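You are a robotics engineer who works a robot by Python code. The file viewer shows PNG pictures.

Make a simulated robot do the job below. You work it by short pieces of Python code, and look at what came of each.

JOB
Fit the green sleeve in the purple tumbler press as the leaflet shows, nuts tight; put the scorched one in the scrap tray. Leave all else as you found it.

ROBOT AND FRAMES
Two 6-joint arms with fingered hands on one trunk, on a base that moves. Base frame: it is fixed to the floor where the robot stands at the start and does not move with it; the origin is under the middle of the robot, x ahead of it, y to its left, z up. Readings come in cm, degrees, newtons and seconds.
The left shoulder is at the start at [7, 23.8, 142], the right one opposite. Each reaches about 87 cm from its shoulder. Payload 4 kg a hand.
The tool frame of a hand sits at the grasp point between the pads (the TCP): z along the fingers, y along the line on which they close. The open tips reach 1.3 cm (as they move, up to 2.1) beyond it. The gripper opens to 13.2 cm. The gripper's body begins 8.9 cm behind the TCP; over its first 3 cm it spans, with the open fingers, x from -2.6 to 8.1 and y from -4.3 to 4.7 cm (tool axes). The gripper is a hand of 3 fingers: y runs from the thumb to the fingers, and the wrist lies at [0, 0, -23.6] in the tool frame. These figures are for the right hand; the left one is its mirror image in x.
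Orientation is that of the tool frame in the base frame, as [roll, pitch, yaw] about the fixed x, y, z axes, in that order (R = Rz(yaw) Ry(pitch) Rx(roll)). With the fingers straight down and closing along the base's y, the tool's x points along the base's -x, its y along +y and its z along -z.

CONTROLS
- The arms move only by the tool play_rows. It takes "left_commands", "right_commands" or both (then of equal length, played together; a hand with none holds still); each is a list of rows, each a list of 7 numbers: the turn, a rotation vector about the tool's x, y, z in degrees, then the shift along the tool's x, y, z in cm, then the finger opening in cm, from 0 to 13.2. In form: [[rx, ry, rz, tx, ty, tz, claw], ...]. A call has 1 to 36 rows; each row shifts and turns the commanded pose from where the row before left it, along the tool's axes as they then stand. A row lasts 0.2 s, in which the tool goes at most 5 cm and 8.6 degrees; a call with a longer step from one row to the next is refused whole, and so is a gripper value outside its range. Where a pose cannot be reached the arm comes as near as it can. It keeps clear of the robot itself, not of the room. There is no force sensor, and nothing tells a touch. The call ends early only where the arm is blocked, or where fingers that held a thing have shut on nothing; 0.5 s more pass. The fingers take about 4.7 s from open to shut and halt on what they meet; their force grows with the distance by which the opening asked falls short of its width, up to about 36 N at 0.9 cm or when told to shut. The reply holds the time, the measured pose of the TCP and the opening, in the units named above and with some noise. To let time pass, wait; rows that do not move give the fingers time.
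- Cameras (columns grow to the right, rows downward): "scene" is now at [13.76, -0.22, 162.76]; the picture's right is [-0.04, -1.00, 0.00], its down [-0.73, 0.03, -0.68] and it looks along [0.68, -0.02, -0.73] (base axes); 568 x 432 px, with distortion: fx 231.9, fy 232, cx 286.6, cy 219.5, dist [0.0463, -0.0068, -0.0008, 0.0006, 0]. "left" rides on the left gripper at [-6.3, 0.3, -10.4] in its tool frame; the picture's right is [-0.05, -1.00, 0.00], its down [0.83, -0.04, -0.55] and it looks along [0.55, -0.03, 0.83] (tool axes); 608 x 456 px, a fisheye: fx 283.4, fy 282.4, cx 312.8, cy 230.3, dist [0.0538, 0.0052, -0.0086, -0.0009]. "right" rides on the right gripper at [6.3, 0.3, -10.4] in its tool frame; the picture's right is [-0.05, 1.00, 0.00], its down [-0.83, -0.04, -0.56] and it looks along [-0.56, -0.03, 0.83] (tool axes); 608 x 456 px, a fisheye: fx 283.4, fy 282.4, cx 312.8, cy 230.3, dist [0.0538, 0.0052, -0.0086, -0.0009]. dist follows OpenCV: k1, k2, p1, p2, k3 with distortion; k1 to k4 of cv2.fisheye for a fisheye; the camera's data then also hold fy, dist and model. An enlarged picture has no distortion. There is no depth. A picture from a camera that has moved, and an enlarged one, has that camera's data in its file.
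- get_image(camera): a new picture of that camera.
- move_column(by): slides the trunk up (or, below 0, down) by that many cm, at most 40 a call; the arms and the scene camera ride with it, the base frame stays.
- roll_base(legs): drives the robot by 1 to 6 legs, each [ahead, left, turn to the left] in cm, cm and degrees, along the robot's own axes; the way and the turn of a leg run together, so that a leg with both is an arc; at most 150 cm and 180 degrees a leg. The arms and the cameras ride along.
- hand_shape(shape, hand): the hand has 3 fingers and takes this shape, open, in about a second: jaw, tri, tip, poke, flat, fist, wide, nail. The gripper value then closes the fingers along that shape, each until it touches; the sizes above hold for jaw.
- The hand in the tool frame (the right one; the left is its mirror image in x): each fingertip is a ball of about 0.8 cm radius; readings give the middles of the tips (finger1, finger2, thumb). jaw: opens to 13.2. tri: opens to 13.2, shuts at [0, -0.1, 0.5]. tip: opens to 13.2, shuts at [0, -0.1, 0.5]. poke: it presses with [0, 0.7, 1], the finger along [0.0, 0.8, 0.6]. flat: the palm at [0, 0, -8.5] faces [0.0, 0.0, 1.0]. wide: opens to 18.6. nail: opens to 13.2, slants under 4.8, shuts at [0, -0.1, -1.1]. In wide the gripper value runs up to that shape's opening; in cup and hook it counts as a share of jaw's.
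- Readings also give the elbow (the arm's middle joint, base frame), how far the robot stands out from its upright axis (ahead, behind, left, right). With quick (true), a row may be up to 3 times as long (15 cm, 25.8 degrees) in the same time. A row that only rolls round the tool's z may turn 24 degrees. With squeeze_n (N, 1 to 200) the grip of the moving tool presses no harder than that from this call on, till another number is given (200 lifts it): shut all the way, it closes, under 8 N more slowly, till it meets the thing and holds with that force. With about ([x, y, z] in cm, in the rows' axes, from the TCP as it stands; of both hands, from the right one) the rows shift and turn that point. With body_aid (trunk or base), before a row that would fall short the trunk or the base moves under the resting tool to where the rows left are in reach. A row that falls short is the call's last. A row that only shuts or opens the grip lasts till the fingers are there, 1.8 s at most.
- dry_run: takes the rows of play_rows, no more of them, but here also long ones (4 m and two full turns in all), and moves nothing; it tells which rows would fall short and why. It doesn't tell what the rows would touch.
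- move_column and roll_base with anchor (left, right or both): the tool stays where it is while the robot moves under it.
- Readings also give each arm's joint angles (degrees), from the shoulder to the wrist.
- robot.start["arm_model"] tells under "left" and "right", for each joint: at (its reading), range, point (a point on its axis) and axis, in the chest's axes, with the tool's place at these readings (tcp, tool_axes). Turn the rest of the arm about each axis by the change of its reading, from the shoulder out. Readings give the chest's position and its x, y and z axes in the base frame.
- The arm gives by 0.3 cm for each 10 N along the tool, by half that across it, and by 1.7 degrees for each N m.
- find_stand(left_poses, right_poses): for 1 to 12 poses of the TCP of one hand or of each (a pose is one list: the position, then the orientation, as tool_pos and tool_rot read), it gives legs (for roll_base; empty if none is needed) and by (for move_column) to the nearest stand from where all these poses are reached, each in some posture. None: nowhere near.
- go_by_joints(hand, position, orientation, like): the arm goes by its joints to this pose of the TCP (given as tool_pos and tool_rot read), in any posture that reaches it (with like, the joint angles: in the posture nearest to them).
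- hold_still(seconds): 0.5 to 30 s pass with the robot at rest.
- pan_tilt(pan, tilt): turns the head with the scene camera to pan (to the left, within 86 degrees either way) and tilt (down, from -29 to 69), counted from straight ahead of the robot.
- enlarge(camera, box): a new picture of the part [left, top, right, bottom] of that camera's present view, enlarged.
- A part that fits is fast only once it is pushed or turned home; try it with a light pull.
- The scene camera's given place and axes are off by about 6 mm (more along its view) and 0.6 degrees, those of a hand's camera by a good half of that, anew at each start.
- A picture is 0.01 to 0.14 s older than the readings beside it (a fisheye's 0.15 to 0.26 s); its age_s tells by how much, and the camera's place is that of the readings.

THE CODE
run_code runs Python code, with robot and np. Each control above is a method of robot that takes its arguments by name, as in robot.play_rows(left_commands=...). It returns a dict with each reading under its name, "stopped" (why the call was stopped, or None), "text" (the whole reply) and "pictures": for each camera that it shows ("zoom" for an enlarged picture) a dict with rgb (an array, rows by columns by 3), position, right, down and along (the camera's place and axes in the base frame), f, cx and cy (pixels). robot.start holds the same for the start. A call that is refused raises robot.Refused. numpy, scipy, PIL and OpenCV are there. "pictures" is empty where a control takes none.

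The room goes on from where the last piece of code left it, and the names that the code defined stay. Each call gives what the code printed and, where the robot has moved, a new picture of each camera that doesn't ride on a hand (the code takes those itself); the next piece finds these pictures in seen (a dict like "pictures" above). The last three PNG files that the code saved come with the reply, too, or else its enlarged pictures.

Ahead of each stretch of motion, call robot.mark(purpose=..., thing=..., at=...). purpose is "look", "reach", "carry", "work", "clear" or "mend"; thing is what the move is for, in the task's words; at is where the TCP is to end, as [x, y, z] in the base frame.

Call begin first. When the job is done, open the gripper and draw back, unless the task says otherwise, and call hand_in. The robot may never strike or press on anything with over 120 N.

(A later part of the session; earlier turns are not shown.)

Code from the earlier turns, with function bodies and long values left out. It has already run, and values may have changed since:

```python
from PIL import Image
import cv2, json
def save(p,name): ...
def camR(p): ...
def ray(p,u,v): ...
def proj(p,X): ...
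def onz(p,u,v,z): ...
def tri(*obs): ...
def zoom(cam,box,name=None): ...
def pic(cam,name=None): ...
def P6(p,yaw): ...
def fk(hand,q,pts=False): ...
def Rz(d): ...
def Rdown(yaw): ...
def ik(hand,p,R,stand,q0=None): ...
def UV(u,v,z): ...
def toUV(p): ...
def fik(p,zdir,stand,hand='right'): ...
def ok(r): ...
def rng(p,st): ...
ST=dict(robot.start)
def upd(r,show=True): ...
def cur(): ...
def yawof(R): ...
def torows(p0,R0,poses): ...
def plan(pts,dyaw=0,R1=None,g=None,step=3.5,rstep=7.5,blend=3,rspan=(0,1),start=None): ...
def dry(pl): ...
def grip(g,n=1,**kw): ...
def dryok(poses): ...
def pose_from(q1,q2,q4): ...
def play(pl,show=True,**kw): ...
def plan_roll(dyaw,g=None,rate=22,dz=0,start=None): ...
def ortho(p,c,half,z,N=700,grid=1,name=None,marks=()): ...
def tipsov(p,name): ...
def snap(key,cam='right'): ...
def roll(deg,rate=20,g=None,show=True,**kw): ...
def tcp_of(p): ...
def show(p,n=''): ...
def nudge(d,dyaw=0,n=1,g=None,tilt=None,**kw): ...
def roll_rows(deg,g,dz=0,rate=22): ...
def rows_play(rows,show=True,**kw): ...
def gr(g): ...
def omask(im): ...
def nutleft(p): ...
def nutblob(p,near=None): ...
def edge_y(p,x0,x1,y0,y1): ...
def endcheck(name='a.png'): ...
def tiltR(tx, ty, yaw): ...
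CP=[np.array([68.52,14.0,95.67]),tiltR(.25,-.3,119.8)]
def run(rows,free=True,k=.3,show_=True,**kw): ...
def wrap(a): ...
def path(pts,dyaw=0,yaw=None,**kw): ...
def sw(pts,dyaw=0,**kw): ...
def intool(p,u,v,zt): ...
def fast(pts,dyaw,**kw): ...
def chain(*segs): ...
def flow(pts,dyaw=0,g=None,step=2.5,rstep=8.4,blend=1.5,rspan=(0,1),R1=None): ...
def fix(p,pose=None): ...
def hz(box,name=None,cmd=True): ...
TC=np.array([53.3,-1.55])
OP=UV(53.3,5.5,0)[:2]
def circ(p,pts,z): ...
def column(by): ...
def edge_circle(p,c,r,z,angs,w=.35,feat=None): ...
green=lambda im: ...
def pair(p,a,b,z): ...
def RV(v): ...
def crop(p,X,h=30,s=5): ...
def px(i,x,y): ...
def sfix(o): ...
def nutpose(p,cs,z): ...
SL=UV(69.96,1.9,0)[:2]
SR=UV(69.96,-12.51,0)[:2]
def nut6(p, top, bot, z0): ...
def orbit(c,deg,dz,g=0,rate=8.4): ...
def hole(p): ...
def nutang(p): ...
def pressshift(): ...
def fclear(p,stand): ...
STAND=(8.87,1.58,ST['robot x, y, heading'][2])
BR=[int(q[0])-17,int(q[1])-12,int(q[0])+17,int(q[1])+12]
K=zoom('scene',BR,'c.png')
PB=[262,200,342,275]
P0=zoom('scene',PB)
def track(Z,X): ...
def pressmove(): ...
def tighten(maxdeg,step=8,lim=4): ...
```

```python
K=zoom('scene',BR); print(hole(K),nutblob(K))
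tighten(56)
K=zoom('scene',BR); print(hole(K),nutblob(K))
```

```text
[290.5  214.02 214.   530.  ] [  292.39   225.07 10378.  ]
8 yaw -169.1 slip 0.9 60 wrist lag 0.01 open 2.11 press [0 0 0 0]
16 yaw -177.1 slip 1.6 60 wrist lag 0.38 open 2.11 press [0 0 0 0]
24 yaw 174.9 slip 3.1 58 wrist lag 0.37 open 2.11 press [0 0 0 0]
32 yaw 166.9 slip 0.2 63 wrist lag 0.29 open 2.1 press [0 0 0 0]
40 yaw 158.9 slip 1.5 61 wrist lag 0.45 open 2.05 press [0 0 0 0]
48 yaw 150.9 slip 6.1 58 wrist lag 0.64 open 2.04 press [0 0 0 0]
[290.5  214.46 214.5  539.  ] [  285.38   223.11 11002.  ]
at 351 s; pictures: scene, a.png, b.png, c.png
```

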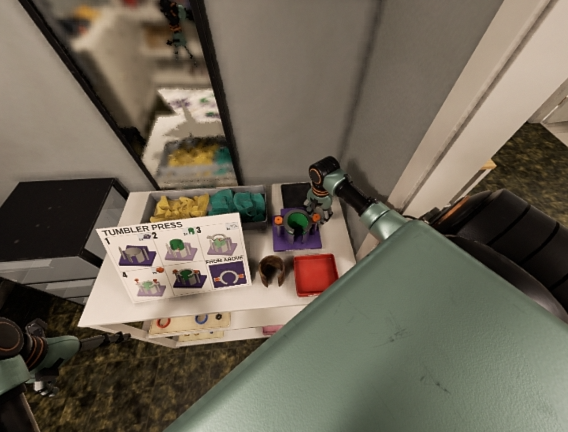

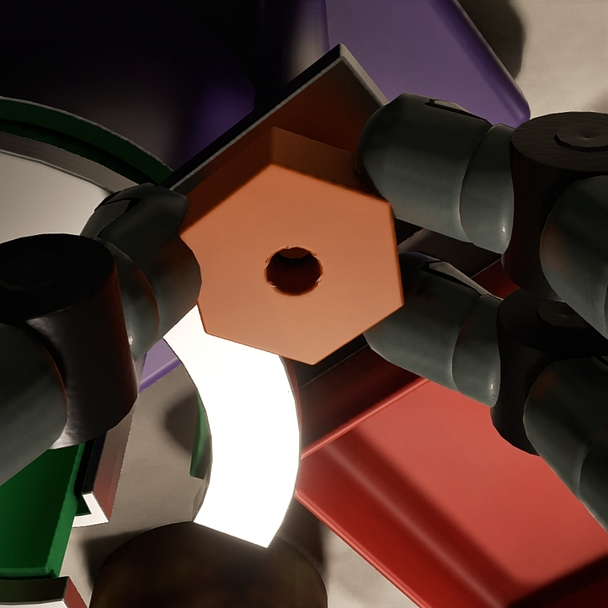

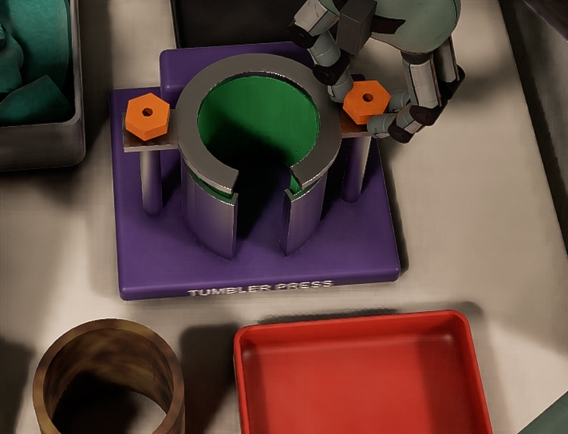

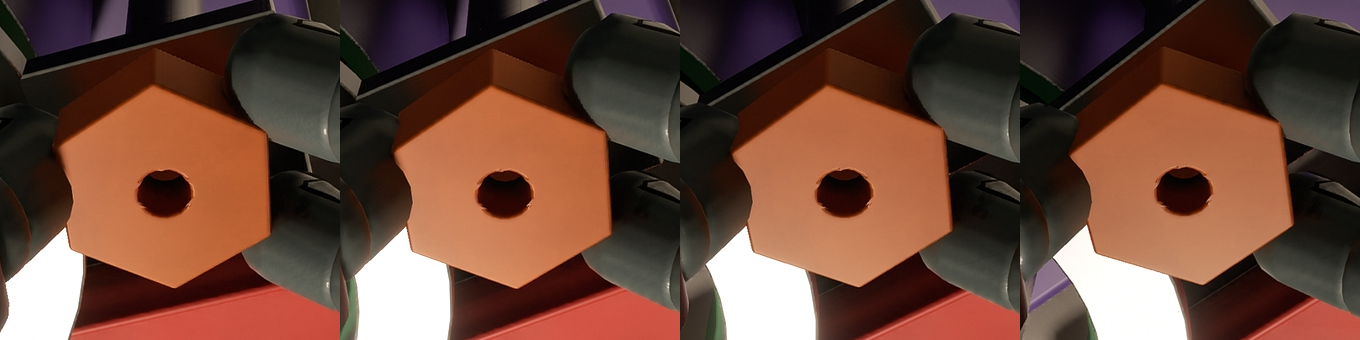

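```python
print('before',nutpose(hz([230,150,400,310]),[(273,162),(389,202),(404,301),(314,365),(204,332),(179,235)],94.35)[1])
r=run(gr(0)+[[0,0,4.5,0,0,0,0]]*2,squeeze_n=36,free=False)
M15=hz([230,150,400,310],'a.png'); Z,e=pressmove(); print(e)
```

```text
before -21.99169305166644
t 351.8 cmd [70.98 -0.2  94.45] yaw 141.9 | meas-cmd [-0.17  0.17 -0.07] rot [-0.09  0.08  0.51] open 1.97 q7 168.1
[0 0 1 0]
at 352 s; pictures: scene, a.png
```

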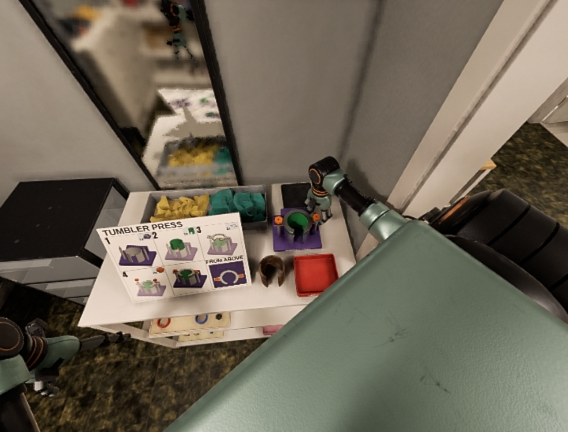

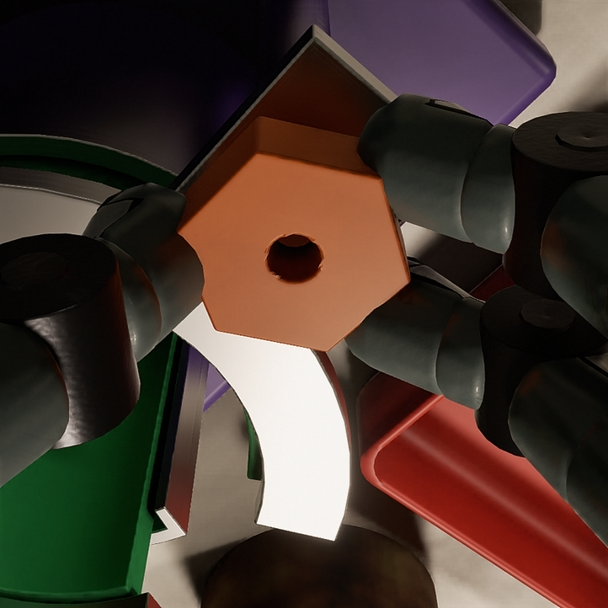

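```python
print('after',nutpose(M15,[(256,151),(379,175),(410,277),(328,352),(216,330),(176,231)],94.35)[1])
robot.mark(purpose='clear',thing='right nut of the tumbler press',at=[*SR,97])
r=run(gr(4.3),k=.4); M16=hz([230,150,400,310],'a.png')
robot.mark(purpose='reach',thing='left nut of the tumbler press',at=[*SL,94.4])
r=run(flow([[*CP[0][:2],97],[68.52,14.03,97],[68.52,14.03,94.45]],dyaw=(-62-yawof(CP[1]))%360,step=2.2,blend=1,rspan=(.04,.9),g=4.3),k=.4); print(ST['chest position'])
N13=hz([230,150,400,310],'b.png')
```

```text
after -23.714977094572976
t 353.0 cmd [70.98 -0.2  94.45] yaw 141.9 | meas-cmd [0.02 0.04 0.18] rot [-0.1   0.01 -0.12] open 4.35 q7 168.8
t 357.9 cmd [68.52 14.03 94.45] yaw -62.0 | meas-cmd [-0.15 -0.05  0.1 ] rot [0.22 0.04 0.12] open 4.28 q7 12.6
[9.01, 1.7, 147.49]
at 358 s; pictures: scene, a.png, b.png
```

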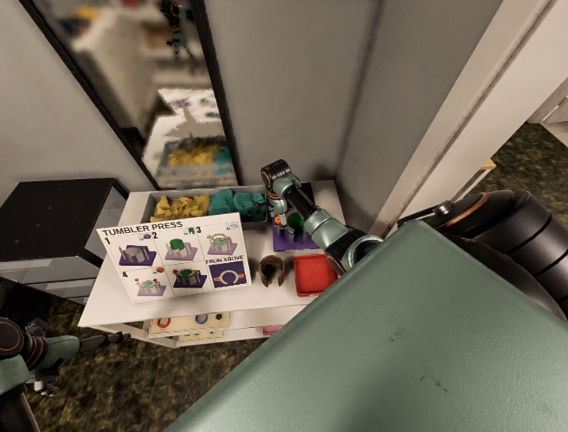

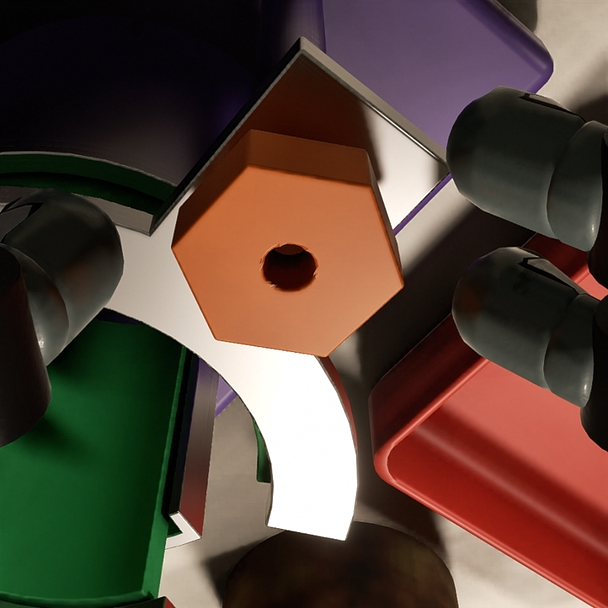

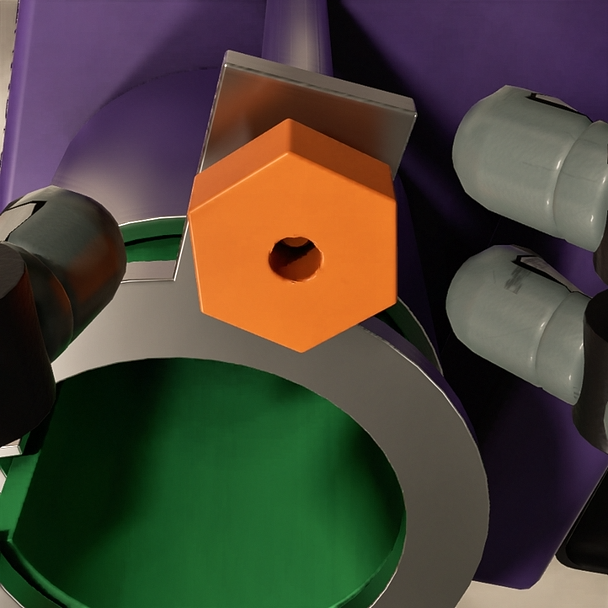

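```python
n=onz(N13,295,259,94.33); print(n)
r=run(path([[n[0],n[1],94.42]],g=3.6),free=False); N14=hz([230,150,400,310]); print(hole(N14))
robot.mark(purpose='work',thing='left nut of the tumbler press',at=[n[0],n[1],94.4])
r=run(gr(0)+roll_rows(-50,0,dz=-.015,rate=10),squeeze_n=28,free=False)
p=zoom('right',[230,150,400,310],'d.png'); a,chk=nutang(p); print(a,chk,hole(p))
if abs(a)<5: tighten(64,step=8,lim=5)
```

```text
[68.49 14.18 94.33]
t 358.6 cmd [68.49 14.18 94.42] yaw -62.0 | meas-cmd [0.02 0.06 0.04] rot [0.24 0.01 0.  ] open 3.32 q7 12.6
[ 286.   282.   283.5 1642. ]
t 361.4 cmd [68.49 14.18 94.41] yaw -112.0 | meas-cmd [0.23 0.08 0.  ] rot [ 0.21 -0.43  0.49] open 2.13 q7 62.2
-0.6928656171046832 58.301735573617805 [ 284.5   293.81  293.5  2162.  ]
8 yaw -120.0 slip -0.5 60 wrist lag 0.27 open 2.13 press [ -1   0 -17   5]
at 362 s; pictures: scene, a.png, b.png, c.png
```

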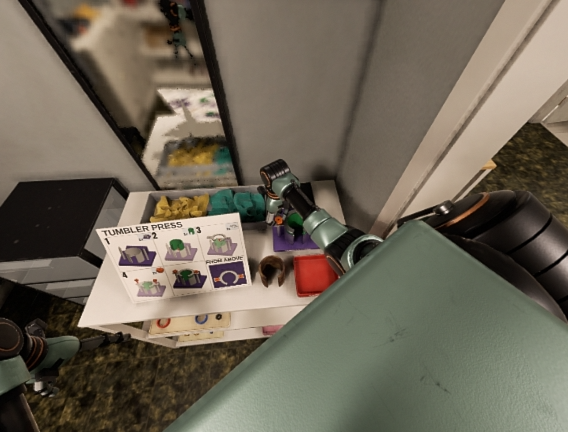

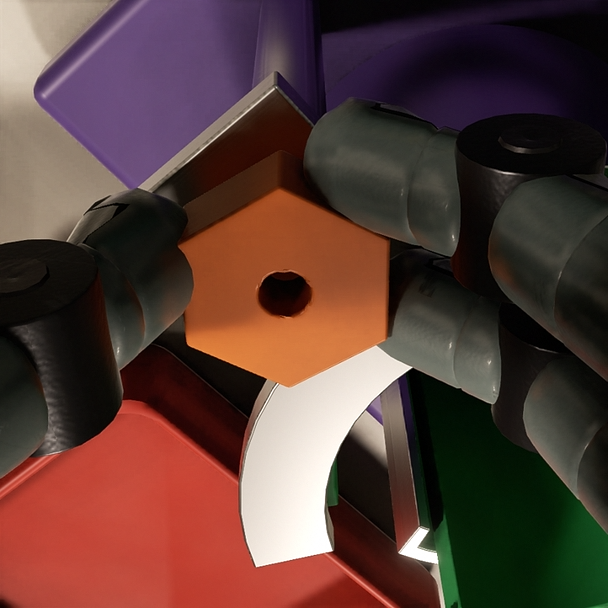

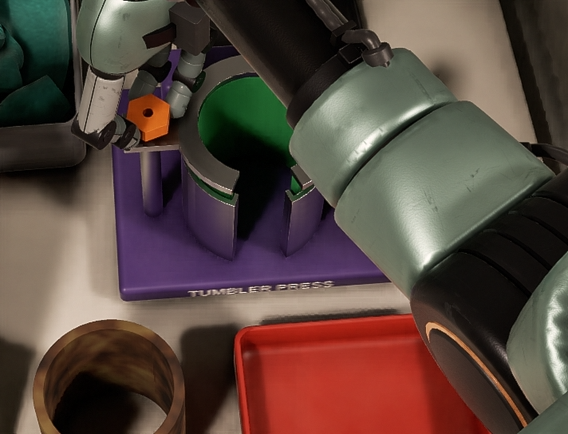

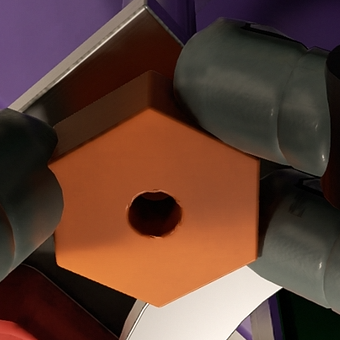

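```python
def pressmove():
    Z=zoom('scene',PB); b=track(Z,[59,6.8,83.2]); return Z,np.r_[track(Z,[61.7,15,81])-b,track(Z,[63.7,3,81])-b]
tighten(56,step=8,lim=5)
```

```text
8 yaw -128.0 slip 1.0 60 wrist lag 0.29 open 2.13 press [-1  0  0  0]
16 yaw -136.0 slip 1.8 60 wrist lag 0.46 open 2.13 press [-1  0  0  0]
24 yaw -144.0 slip 2.7 60 wrist lag 0.51 open 2.16 press [0 0 0 0]
32 yaw -152.0 slip 5.2 57 wrist lag 0.86 open 2.16 press [ 0 -1  1 -1]
at 364 s; pictures: scene, a.png, b.png, c.png
```

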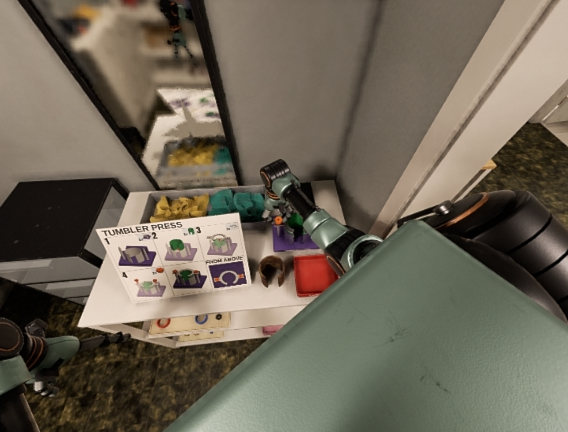

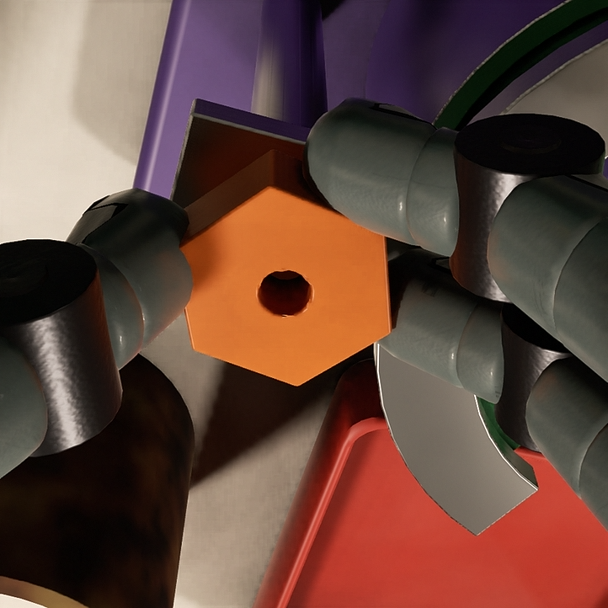

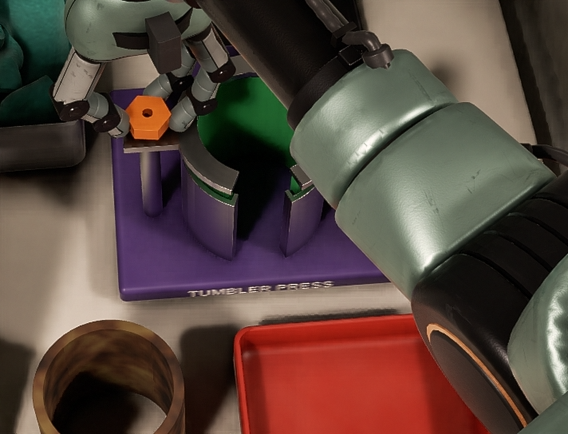

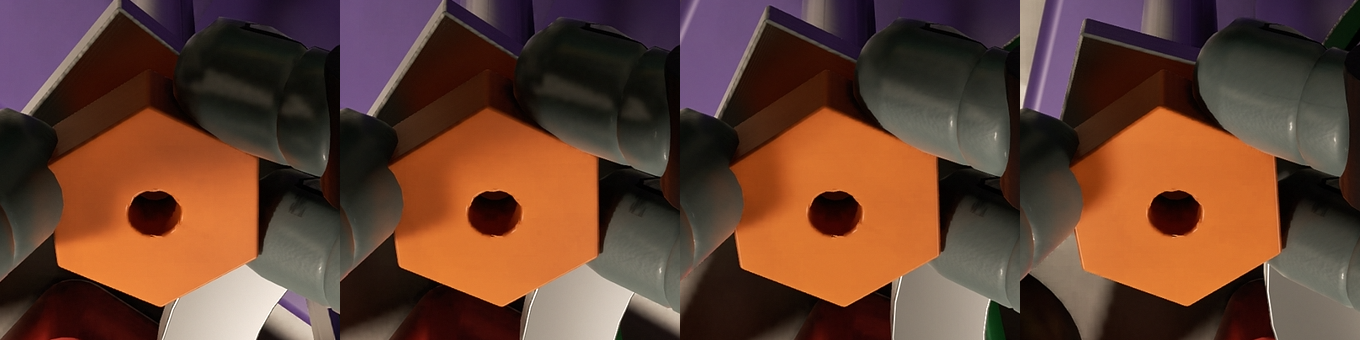

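```python
a0=nutang(zoom('right',[230,150,400,310]))
r=run(gr(0)+[[0,0,4.5,0,0,0,0]]*2,squeeze_n=36,free=False)
p=zoom('right',[230,150,400,310],'a.png'); Z,e=pressmove(); print(a0,nutang(p),e); save(Z,'b.png')
```

```text
t 365.5 cmd [68.49 14.18 94.4 ] yaw -161.0 | meas-cmd [ 0.36 -0.15  0.02] rot [-0.14 -0.54  0.91] open 2.1 q7 110.7
(np.float64(3.8490615922663896), np.float64(57.442996209308944)) (np.float64(3.4633665815028767), np.float64(59.43284406517142)) [0 0 0 0]
at 365 s; pictures: scene, a.png, b.png
```

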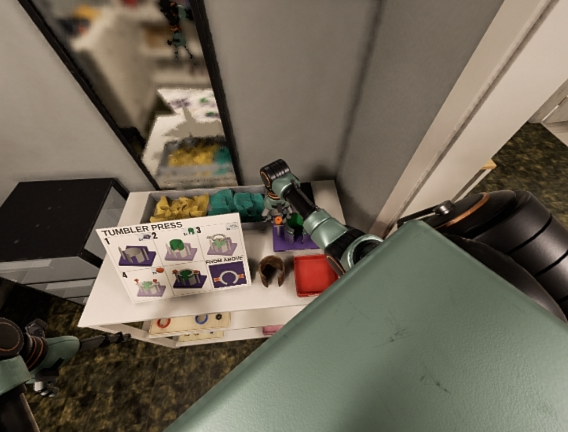

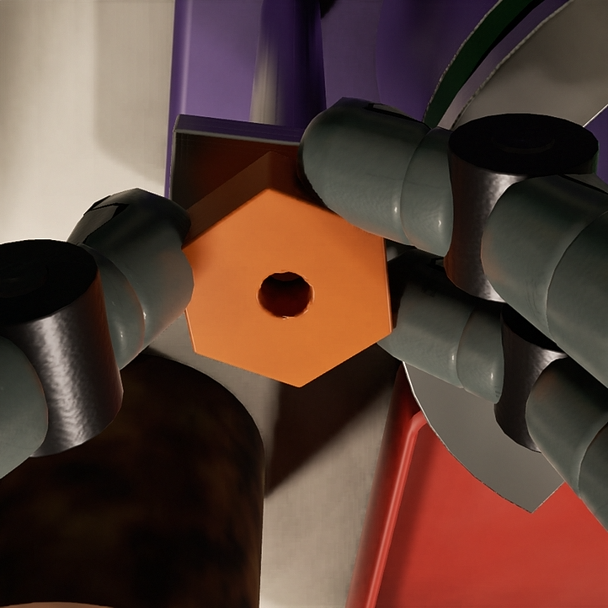

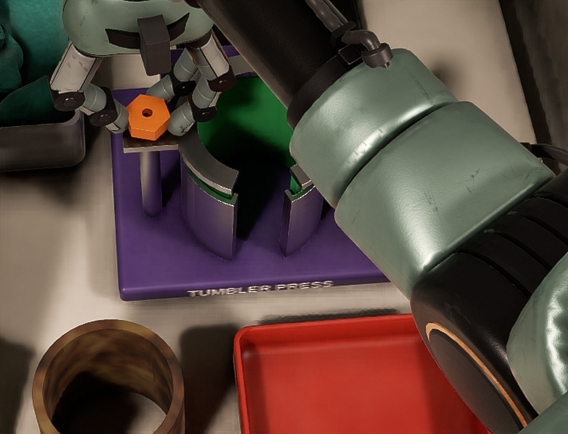

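```python
tighten(30,step=6,lim=5)
```

```text
6 yaw -167.0 slip 0.9 59 wrist lag 1.39 open 2.12 press [0 0 0 0]
at 366 s; pictures: scene, a.png, b.png, c.png
```

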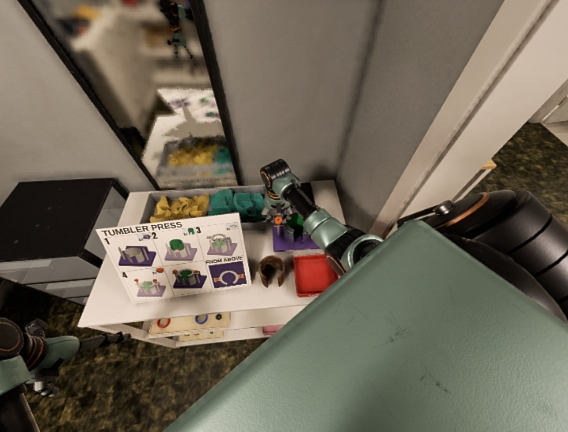

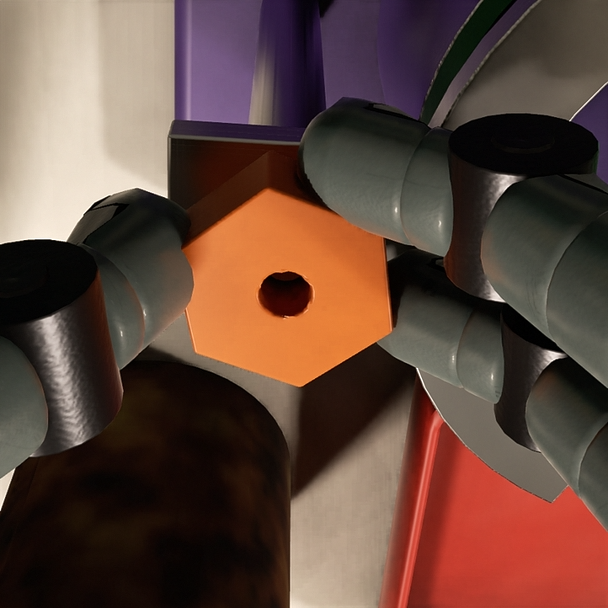

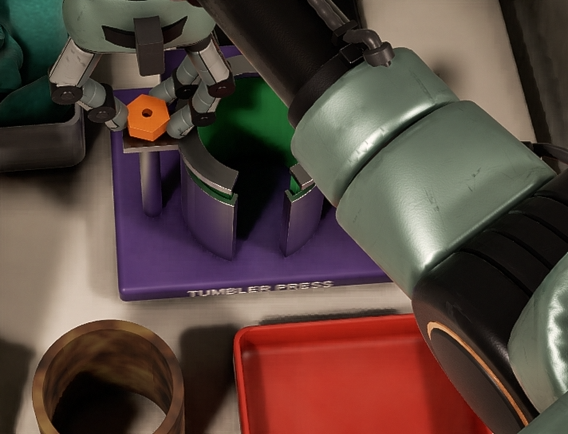

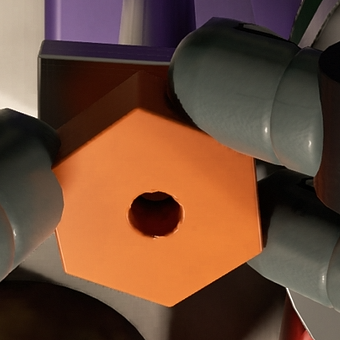

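```python
robot.mark(purpose='clear',thing='left nut of the tumbler press',at=[*SL,97])
r=run(gr(4.3),k=.4); N15=hz([230,150,400,310],'a.png')
nr=onz(M16,289.5,267,94.33); print(nr)
tp=nr+Rdown(-144)@np.array([.1,0,0])
robot.mark(purpose='reach',thing='right nut of the tumbler press',at=[tp[0],tp[1],94.4])
r=run(flow([[*CP[0][:2],96.9],[tp[0],tp[1],96.9],[tp[0],tp[1],94.42]],dyaw=wrap(-144-yawof(CP[1])),step=2,blend=1,rspan=(.1,.85),g=4.3),k=.4); print(ST['chest position'])
M17=hz([230,150,400,310],'b.png')
```

```text
t 367.4 cmd [68.49 14.18 94.39] yaw -167.0 | meas-cmd [-0.01 -0.    0.1 ] rot [-0.07 -0.28  0.  ] open 4.42 q7 117.6
[70.97 -0.2  94.33]
t 370.3 cmd [71.05 -0.14 94.42] yaw -144.0 | meas-cmd [ 0.11  0.08 -0.04] rot [ 0.02 -0.   -0.22] open 4.37 q7 94.6
[9.05, 1.57, 147.52]
at 370 s; pictures: scene, a.png, b.png
```

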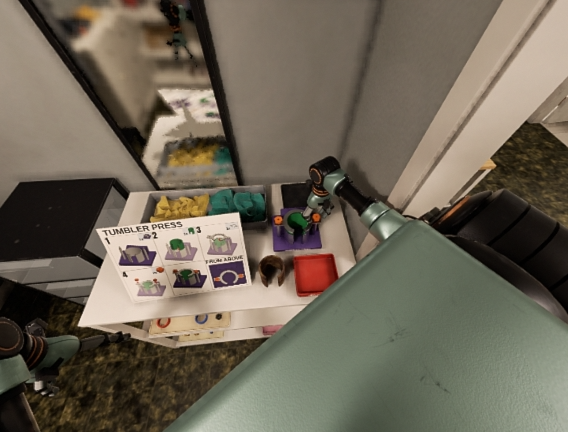

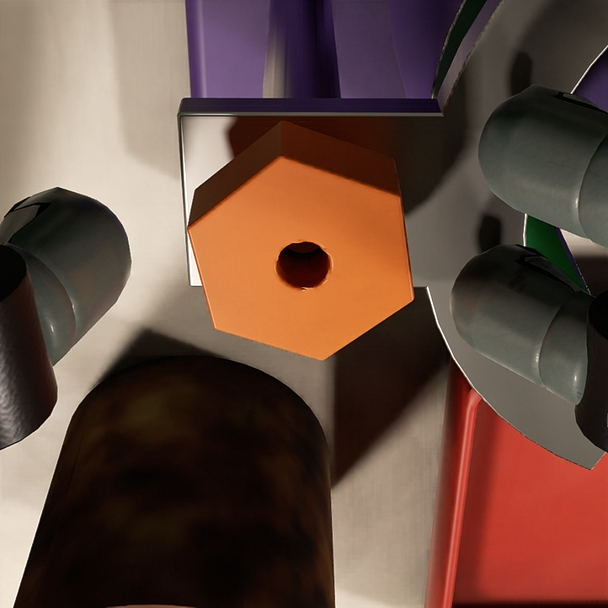

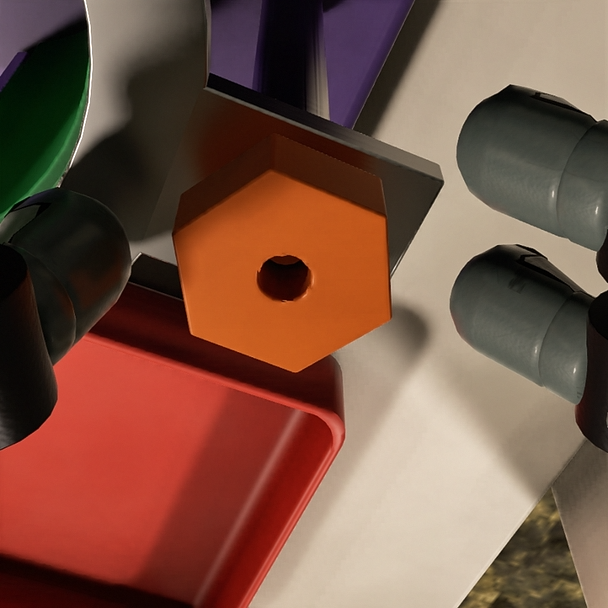

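```python
robot.mark(purpose='work',thing='right nut of the tumbler press',at=[*CP[0][:2],94.4])
r=run([[0,0,-3,.07,0,0,3.6]]+gr(0),squeeze_n=36,free=False)
tighten(18,step=6,lim=9); print(ST['chest position'])
```

```text
t 372.2 cmd [71.15 -0.07 94.41] yaw -141.1 | meas-cmd [-0.07  0.   -0.11] rot [-0.05  0.03  0.01] open 2.08 q7 91.4
6 yaw -147.1 slip 3.2 60 wrist lag 0.56 open 2.09 press [0 0 0 0]
12 yaw -153.1 slip 3.9 60 wrist lag 0.94 open 2.09 press [0 0 0 0]
18 yaw -159.1 slip 4.8 60 wrist lag 1.12 open 2.09 press [0 0 0 0]
[9.1, 1.76, 147.44]
at 374 s; pictures: scene, a.png, b.png, c.png
```

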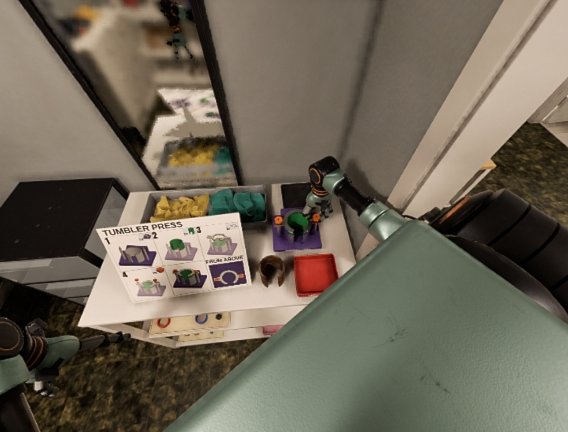

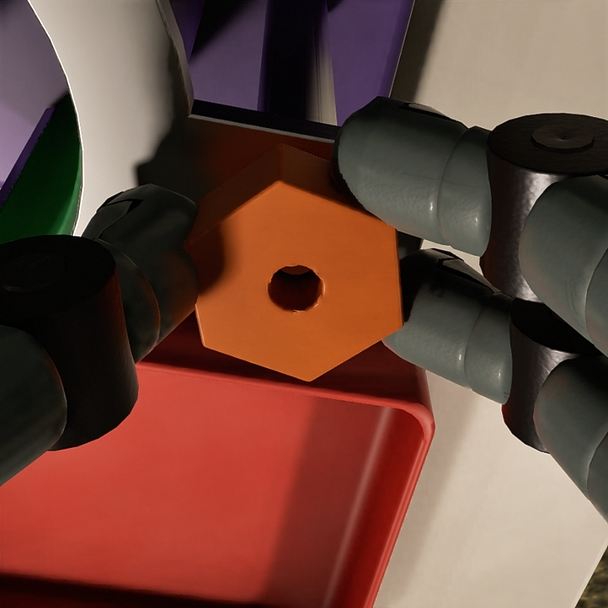

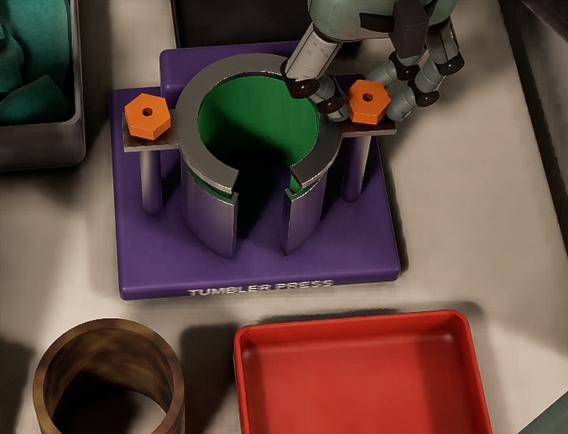

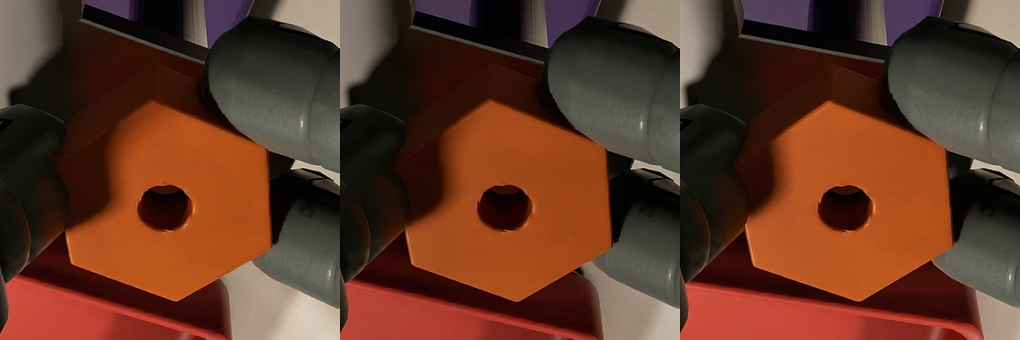

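```python
robot.mark(purpose='clear',thing='right nut of the tumbler press',at=[*SR,96.9])
r=run(gr(4.5),k=.4)
robot.mark(purpose='reach',thing='scorched sleeve',at=[*OP,89.0])
r=run(flow([[*CP[0][:2],97],[62,5.5,97],[*OP,94.5],[*OP,92.3]],dyaw=wrap(-130-yawof(CP[1])),step=3,blend=1.2,rspan=(.1,.9),g=lambda s:4.5 if s<.1 else 11.4),k=.4)
O1=hz([170,60,450,330],'a.png'); _=ortho(O1,OP,7,89.6,name='b.png',marks=[(*OP,4.6)]); _=zoom('scene',[266,198,330,256],'c.png')
print(edge_circle(O1,OP,4.6,89.6,np.r_[np.arange(235,290,3),np.arange(330,365,3),np.arange(95,150,3)],w=.3))
```

```text
t 375.2 cmd [71.15 -0.07 94.4 ] yaw -159.1 | meas-cmd [-0.04 -0.05  0.  ] rot [-0.16  0.11  0.23] open 4.45 q7 109.0
t 377.9 cmd [51.54 14.67 92.3 ] yaw -130.0 | meas-cmd [-0.11  0.02  0.02] rot [ 0.1  -0.14 -0.02] open 11.39 q7 82.2
(array([51.57, 14.57,  4.59]), 0.009)
at 378 s; pictures: scene, a.png, b.png, c.png
```

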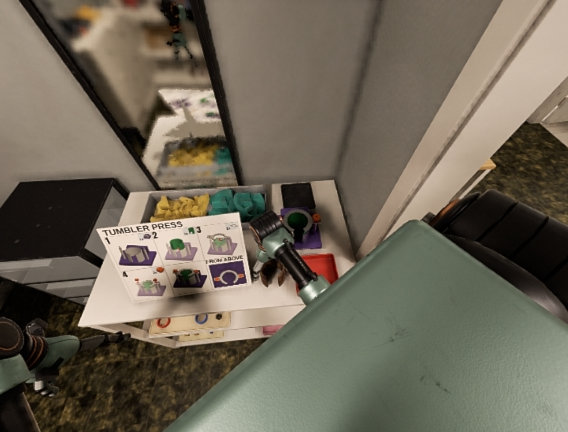

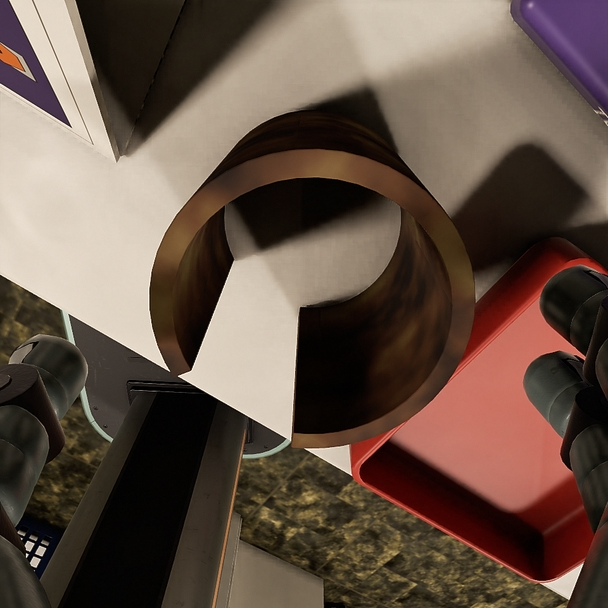

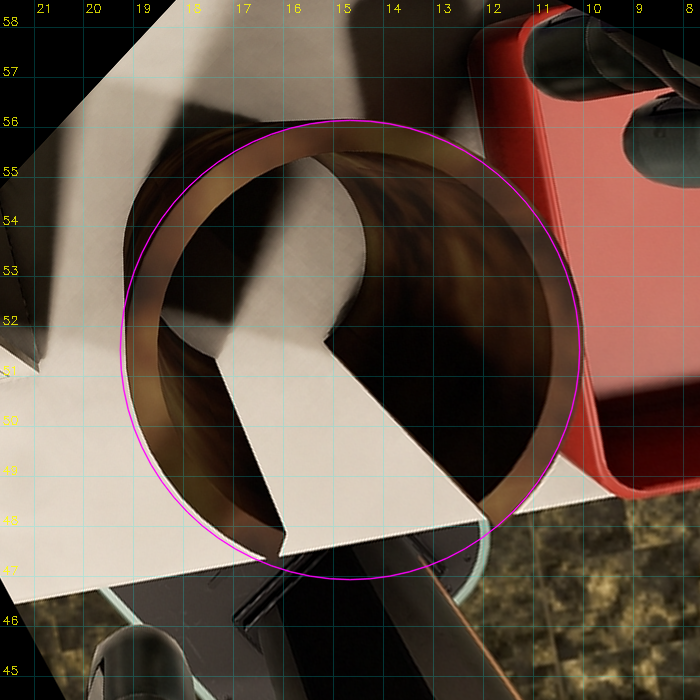

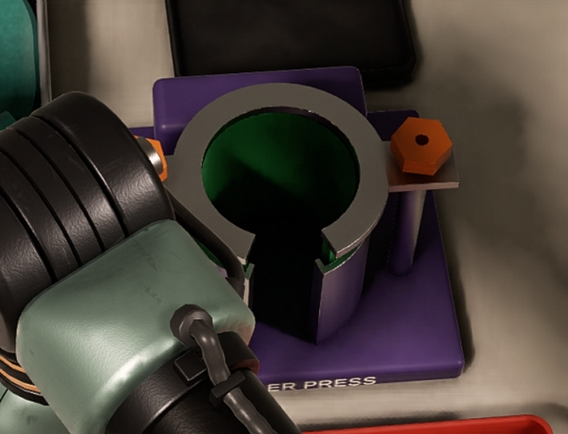

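```python
r=run(path([[51.57,14.58,89.0]],step=1.5,g=10.4)+gr(0),squeeze_n=14,free=False)
O2=hz([170,60,450,330])
if 7.8<ST['right_opening']<9.3:
    robot.mark(purpose='carry',thing='scorched sleeve',at=[*TC,89.4])
    r=run(flow([[51.57,14.58,94.8],[*TC,94.8],[*TC,90.3]],step=2.4,blend=2)+[[0,0,0,0,0,.3,0]]*2+[[0,0,0,0,0,.25,0]],free=False)
O3=hz([170,60,450,330],'a.png'); _=zoom('scene',[280,235,350,305],'b.png')
```

```text
t 380.6 cmd [51.57 14.58 89.  ] yaw -130.0 | meas-cmd [-0.01  0.04 -0.03] rot [ 0.06 -0.24 -0.04] open 8.19 q7 83.1
t 383.9 cmd [53.3  -1.55 89.45] yaw -130.0 | meas-cmd [0.01 0.04 0.06] rot [ 0.15 -0.16 -0.07] open 8.09 q7 90.0
at 384 s; pictures: scene, a.png, b.png
```

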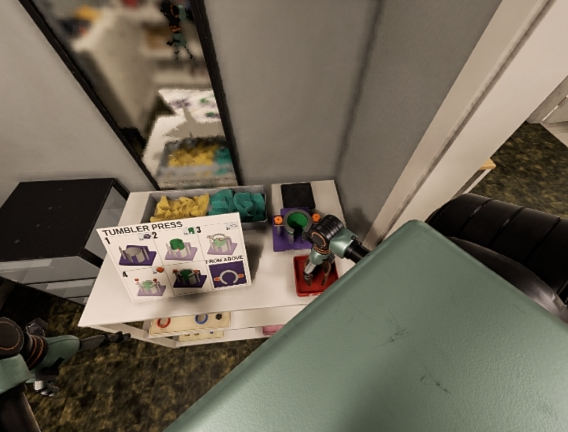

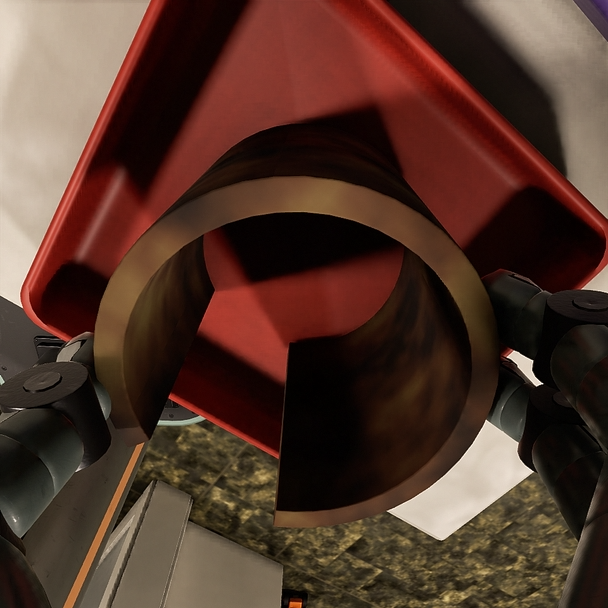

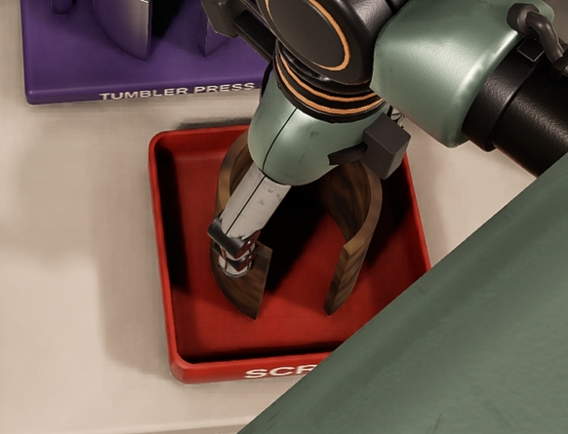

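```python
r=run([[0,0,0,0,0,.22,0]],free=False)
robot.mark(purpose='clear',thing='scorched sleeve',at=[49,-1,101])
rows=gr(12)+flow([[*TC,96],[49,-1,101]],step=3,blend=2,g=13.2)
print(fik([49,-1,101],[0,0,-1],(*STAND,147.4)),fclear([49,-1,101],(*STAND,147.4)))
t=robot.dry_run(right_commands=rows)['text']; print(t[:200])
if 'fall short' in t or fik([49,-1,101],[0,0,-1],(*STAND,147.4)) is None or fik([49,-1,101],[0,0,-1],(*STAND,147.4))['elbow'][0]>44:
    robot.mark(purpose='clear',thing='scorched sleeve',at=[*TC,101])
    rows=gr(12)+flow([[*TC,101]],step=3,g=13.2); print(fik([*TC,101],[0,0,-1],(*STAND,147.4)))
r=run(rows); print(ST['chest position'])
_=zoom('scene',[262,190,352,305],'a.png'); _=zoom('scene',[268,200,326,252],'b.png'); _=pic('right','c.png')
```

```text
t 384.5 cmd [53.3  -1.55 89.23] yaw -130.0 | meas-cmd [-0.07  0.    0.27] rot [ 0.1  -0.25 -0.02] open 8.09 q7 89.9
{'q1': np.float64(-26.122570793270462), 'q2': np.float64(26.318330729199417), 'q4': np.float64(132.5), 'pitch': np.float64(102.78550382131417), 'elbow': array([ 32.98, -27.98, 120.3 ]), 'slack': np.float64(32.800704914242644)} (20.6, 26, 103)
every row is in reach
right fingertips at the last pose, as now bent (base frame): [[53.4, -3.1, 100.5], [51.9, -5.0, 100.5], [44.9, 2.4, 100.6]]
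t 387.9 cmd [ 49.  -1. 101.] yaw -130.0 | meas-cmd [ 0.01 -0.05 -0.03] rot [ 0.15 -0.17 -0.07] open 13.12 q7 101.8
[8.82, 1.6, 147.42]
at 388 s; pictures: scene, a.png, b.png, c.png
```

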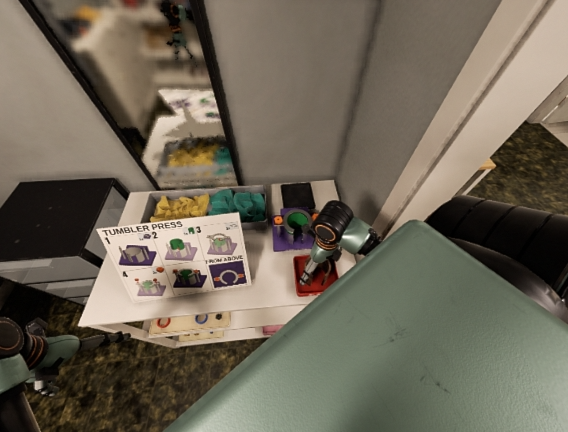

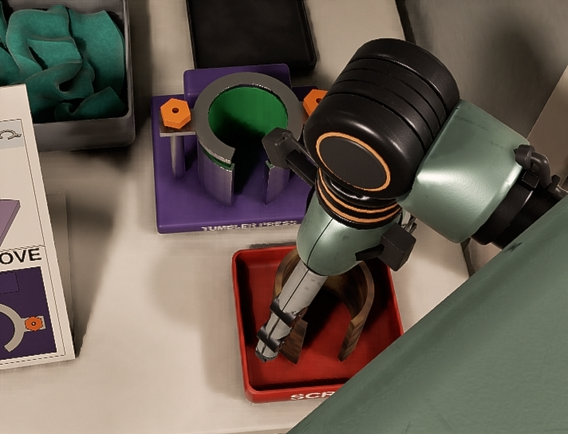

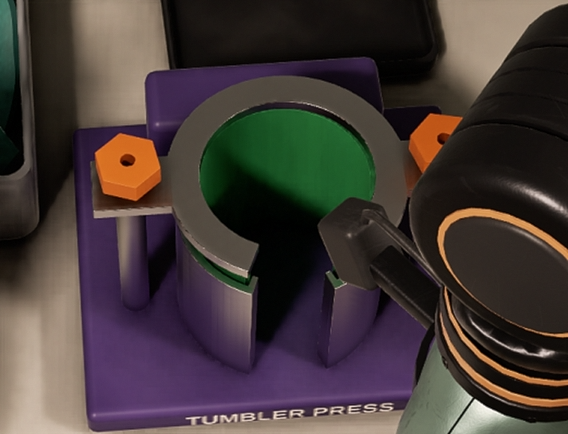

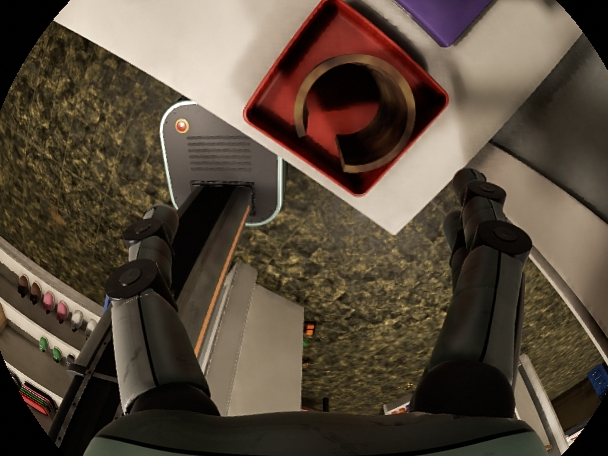

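Request:
hand_in()

```text
Handed in.
```

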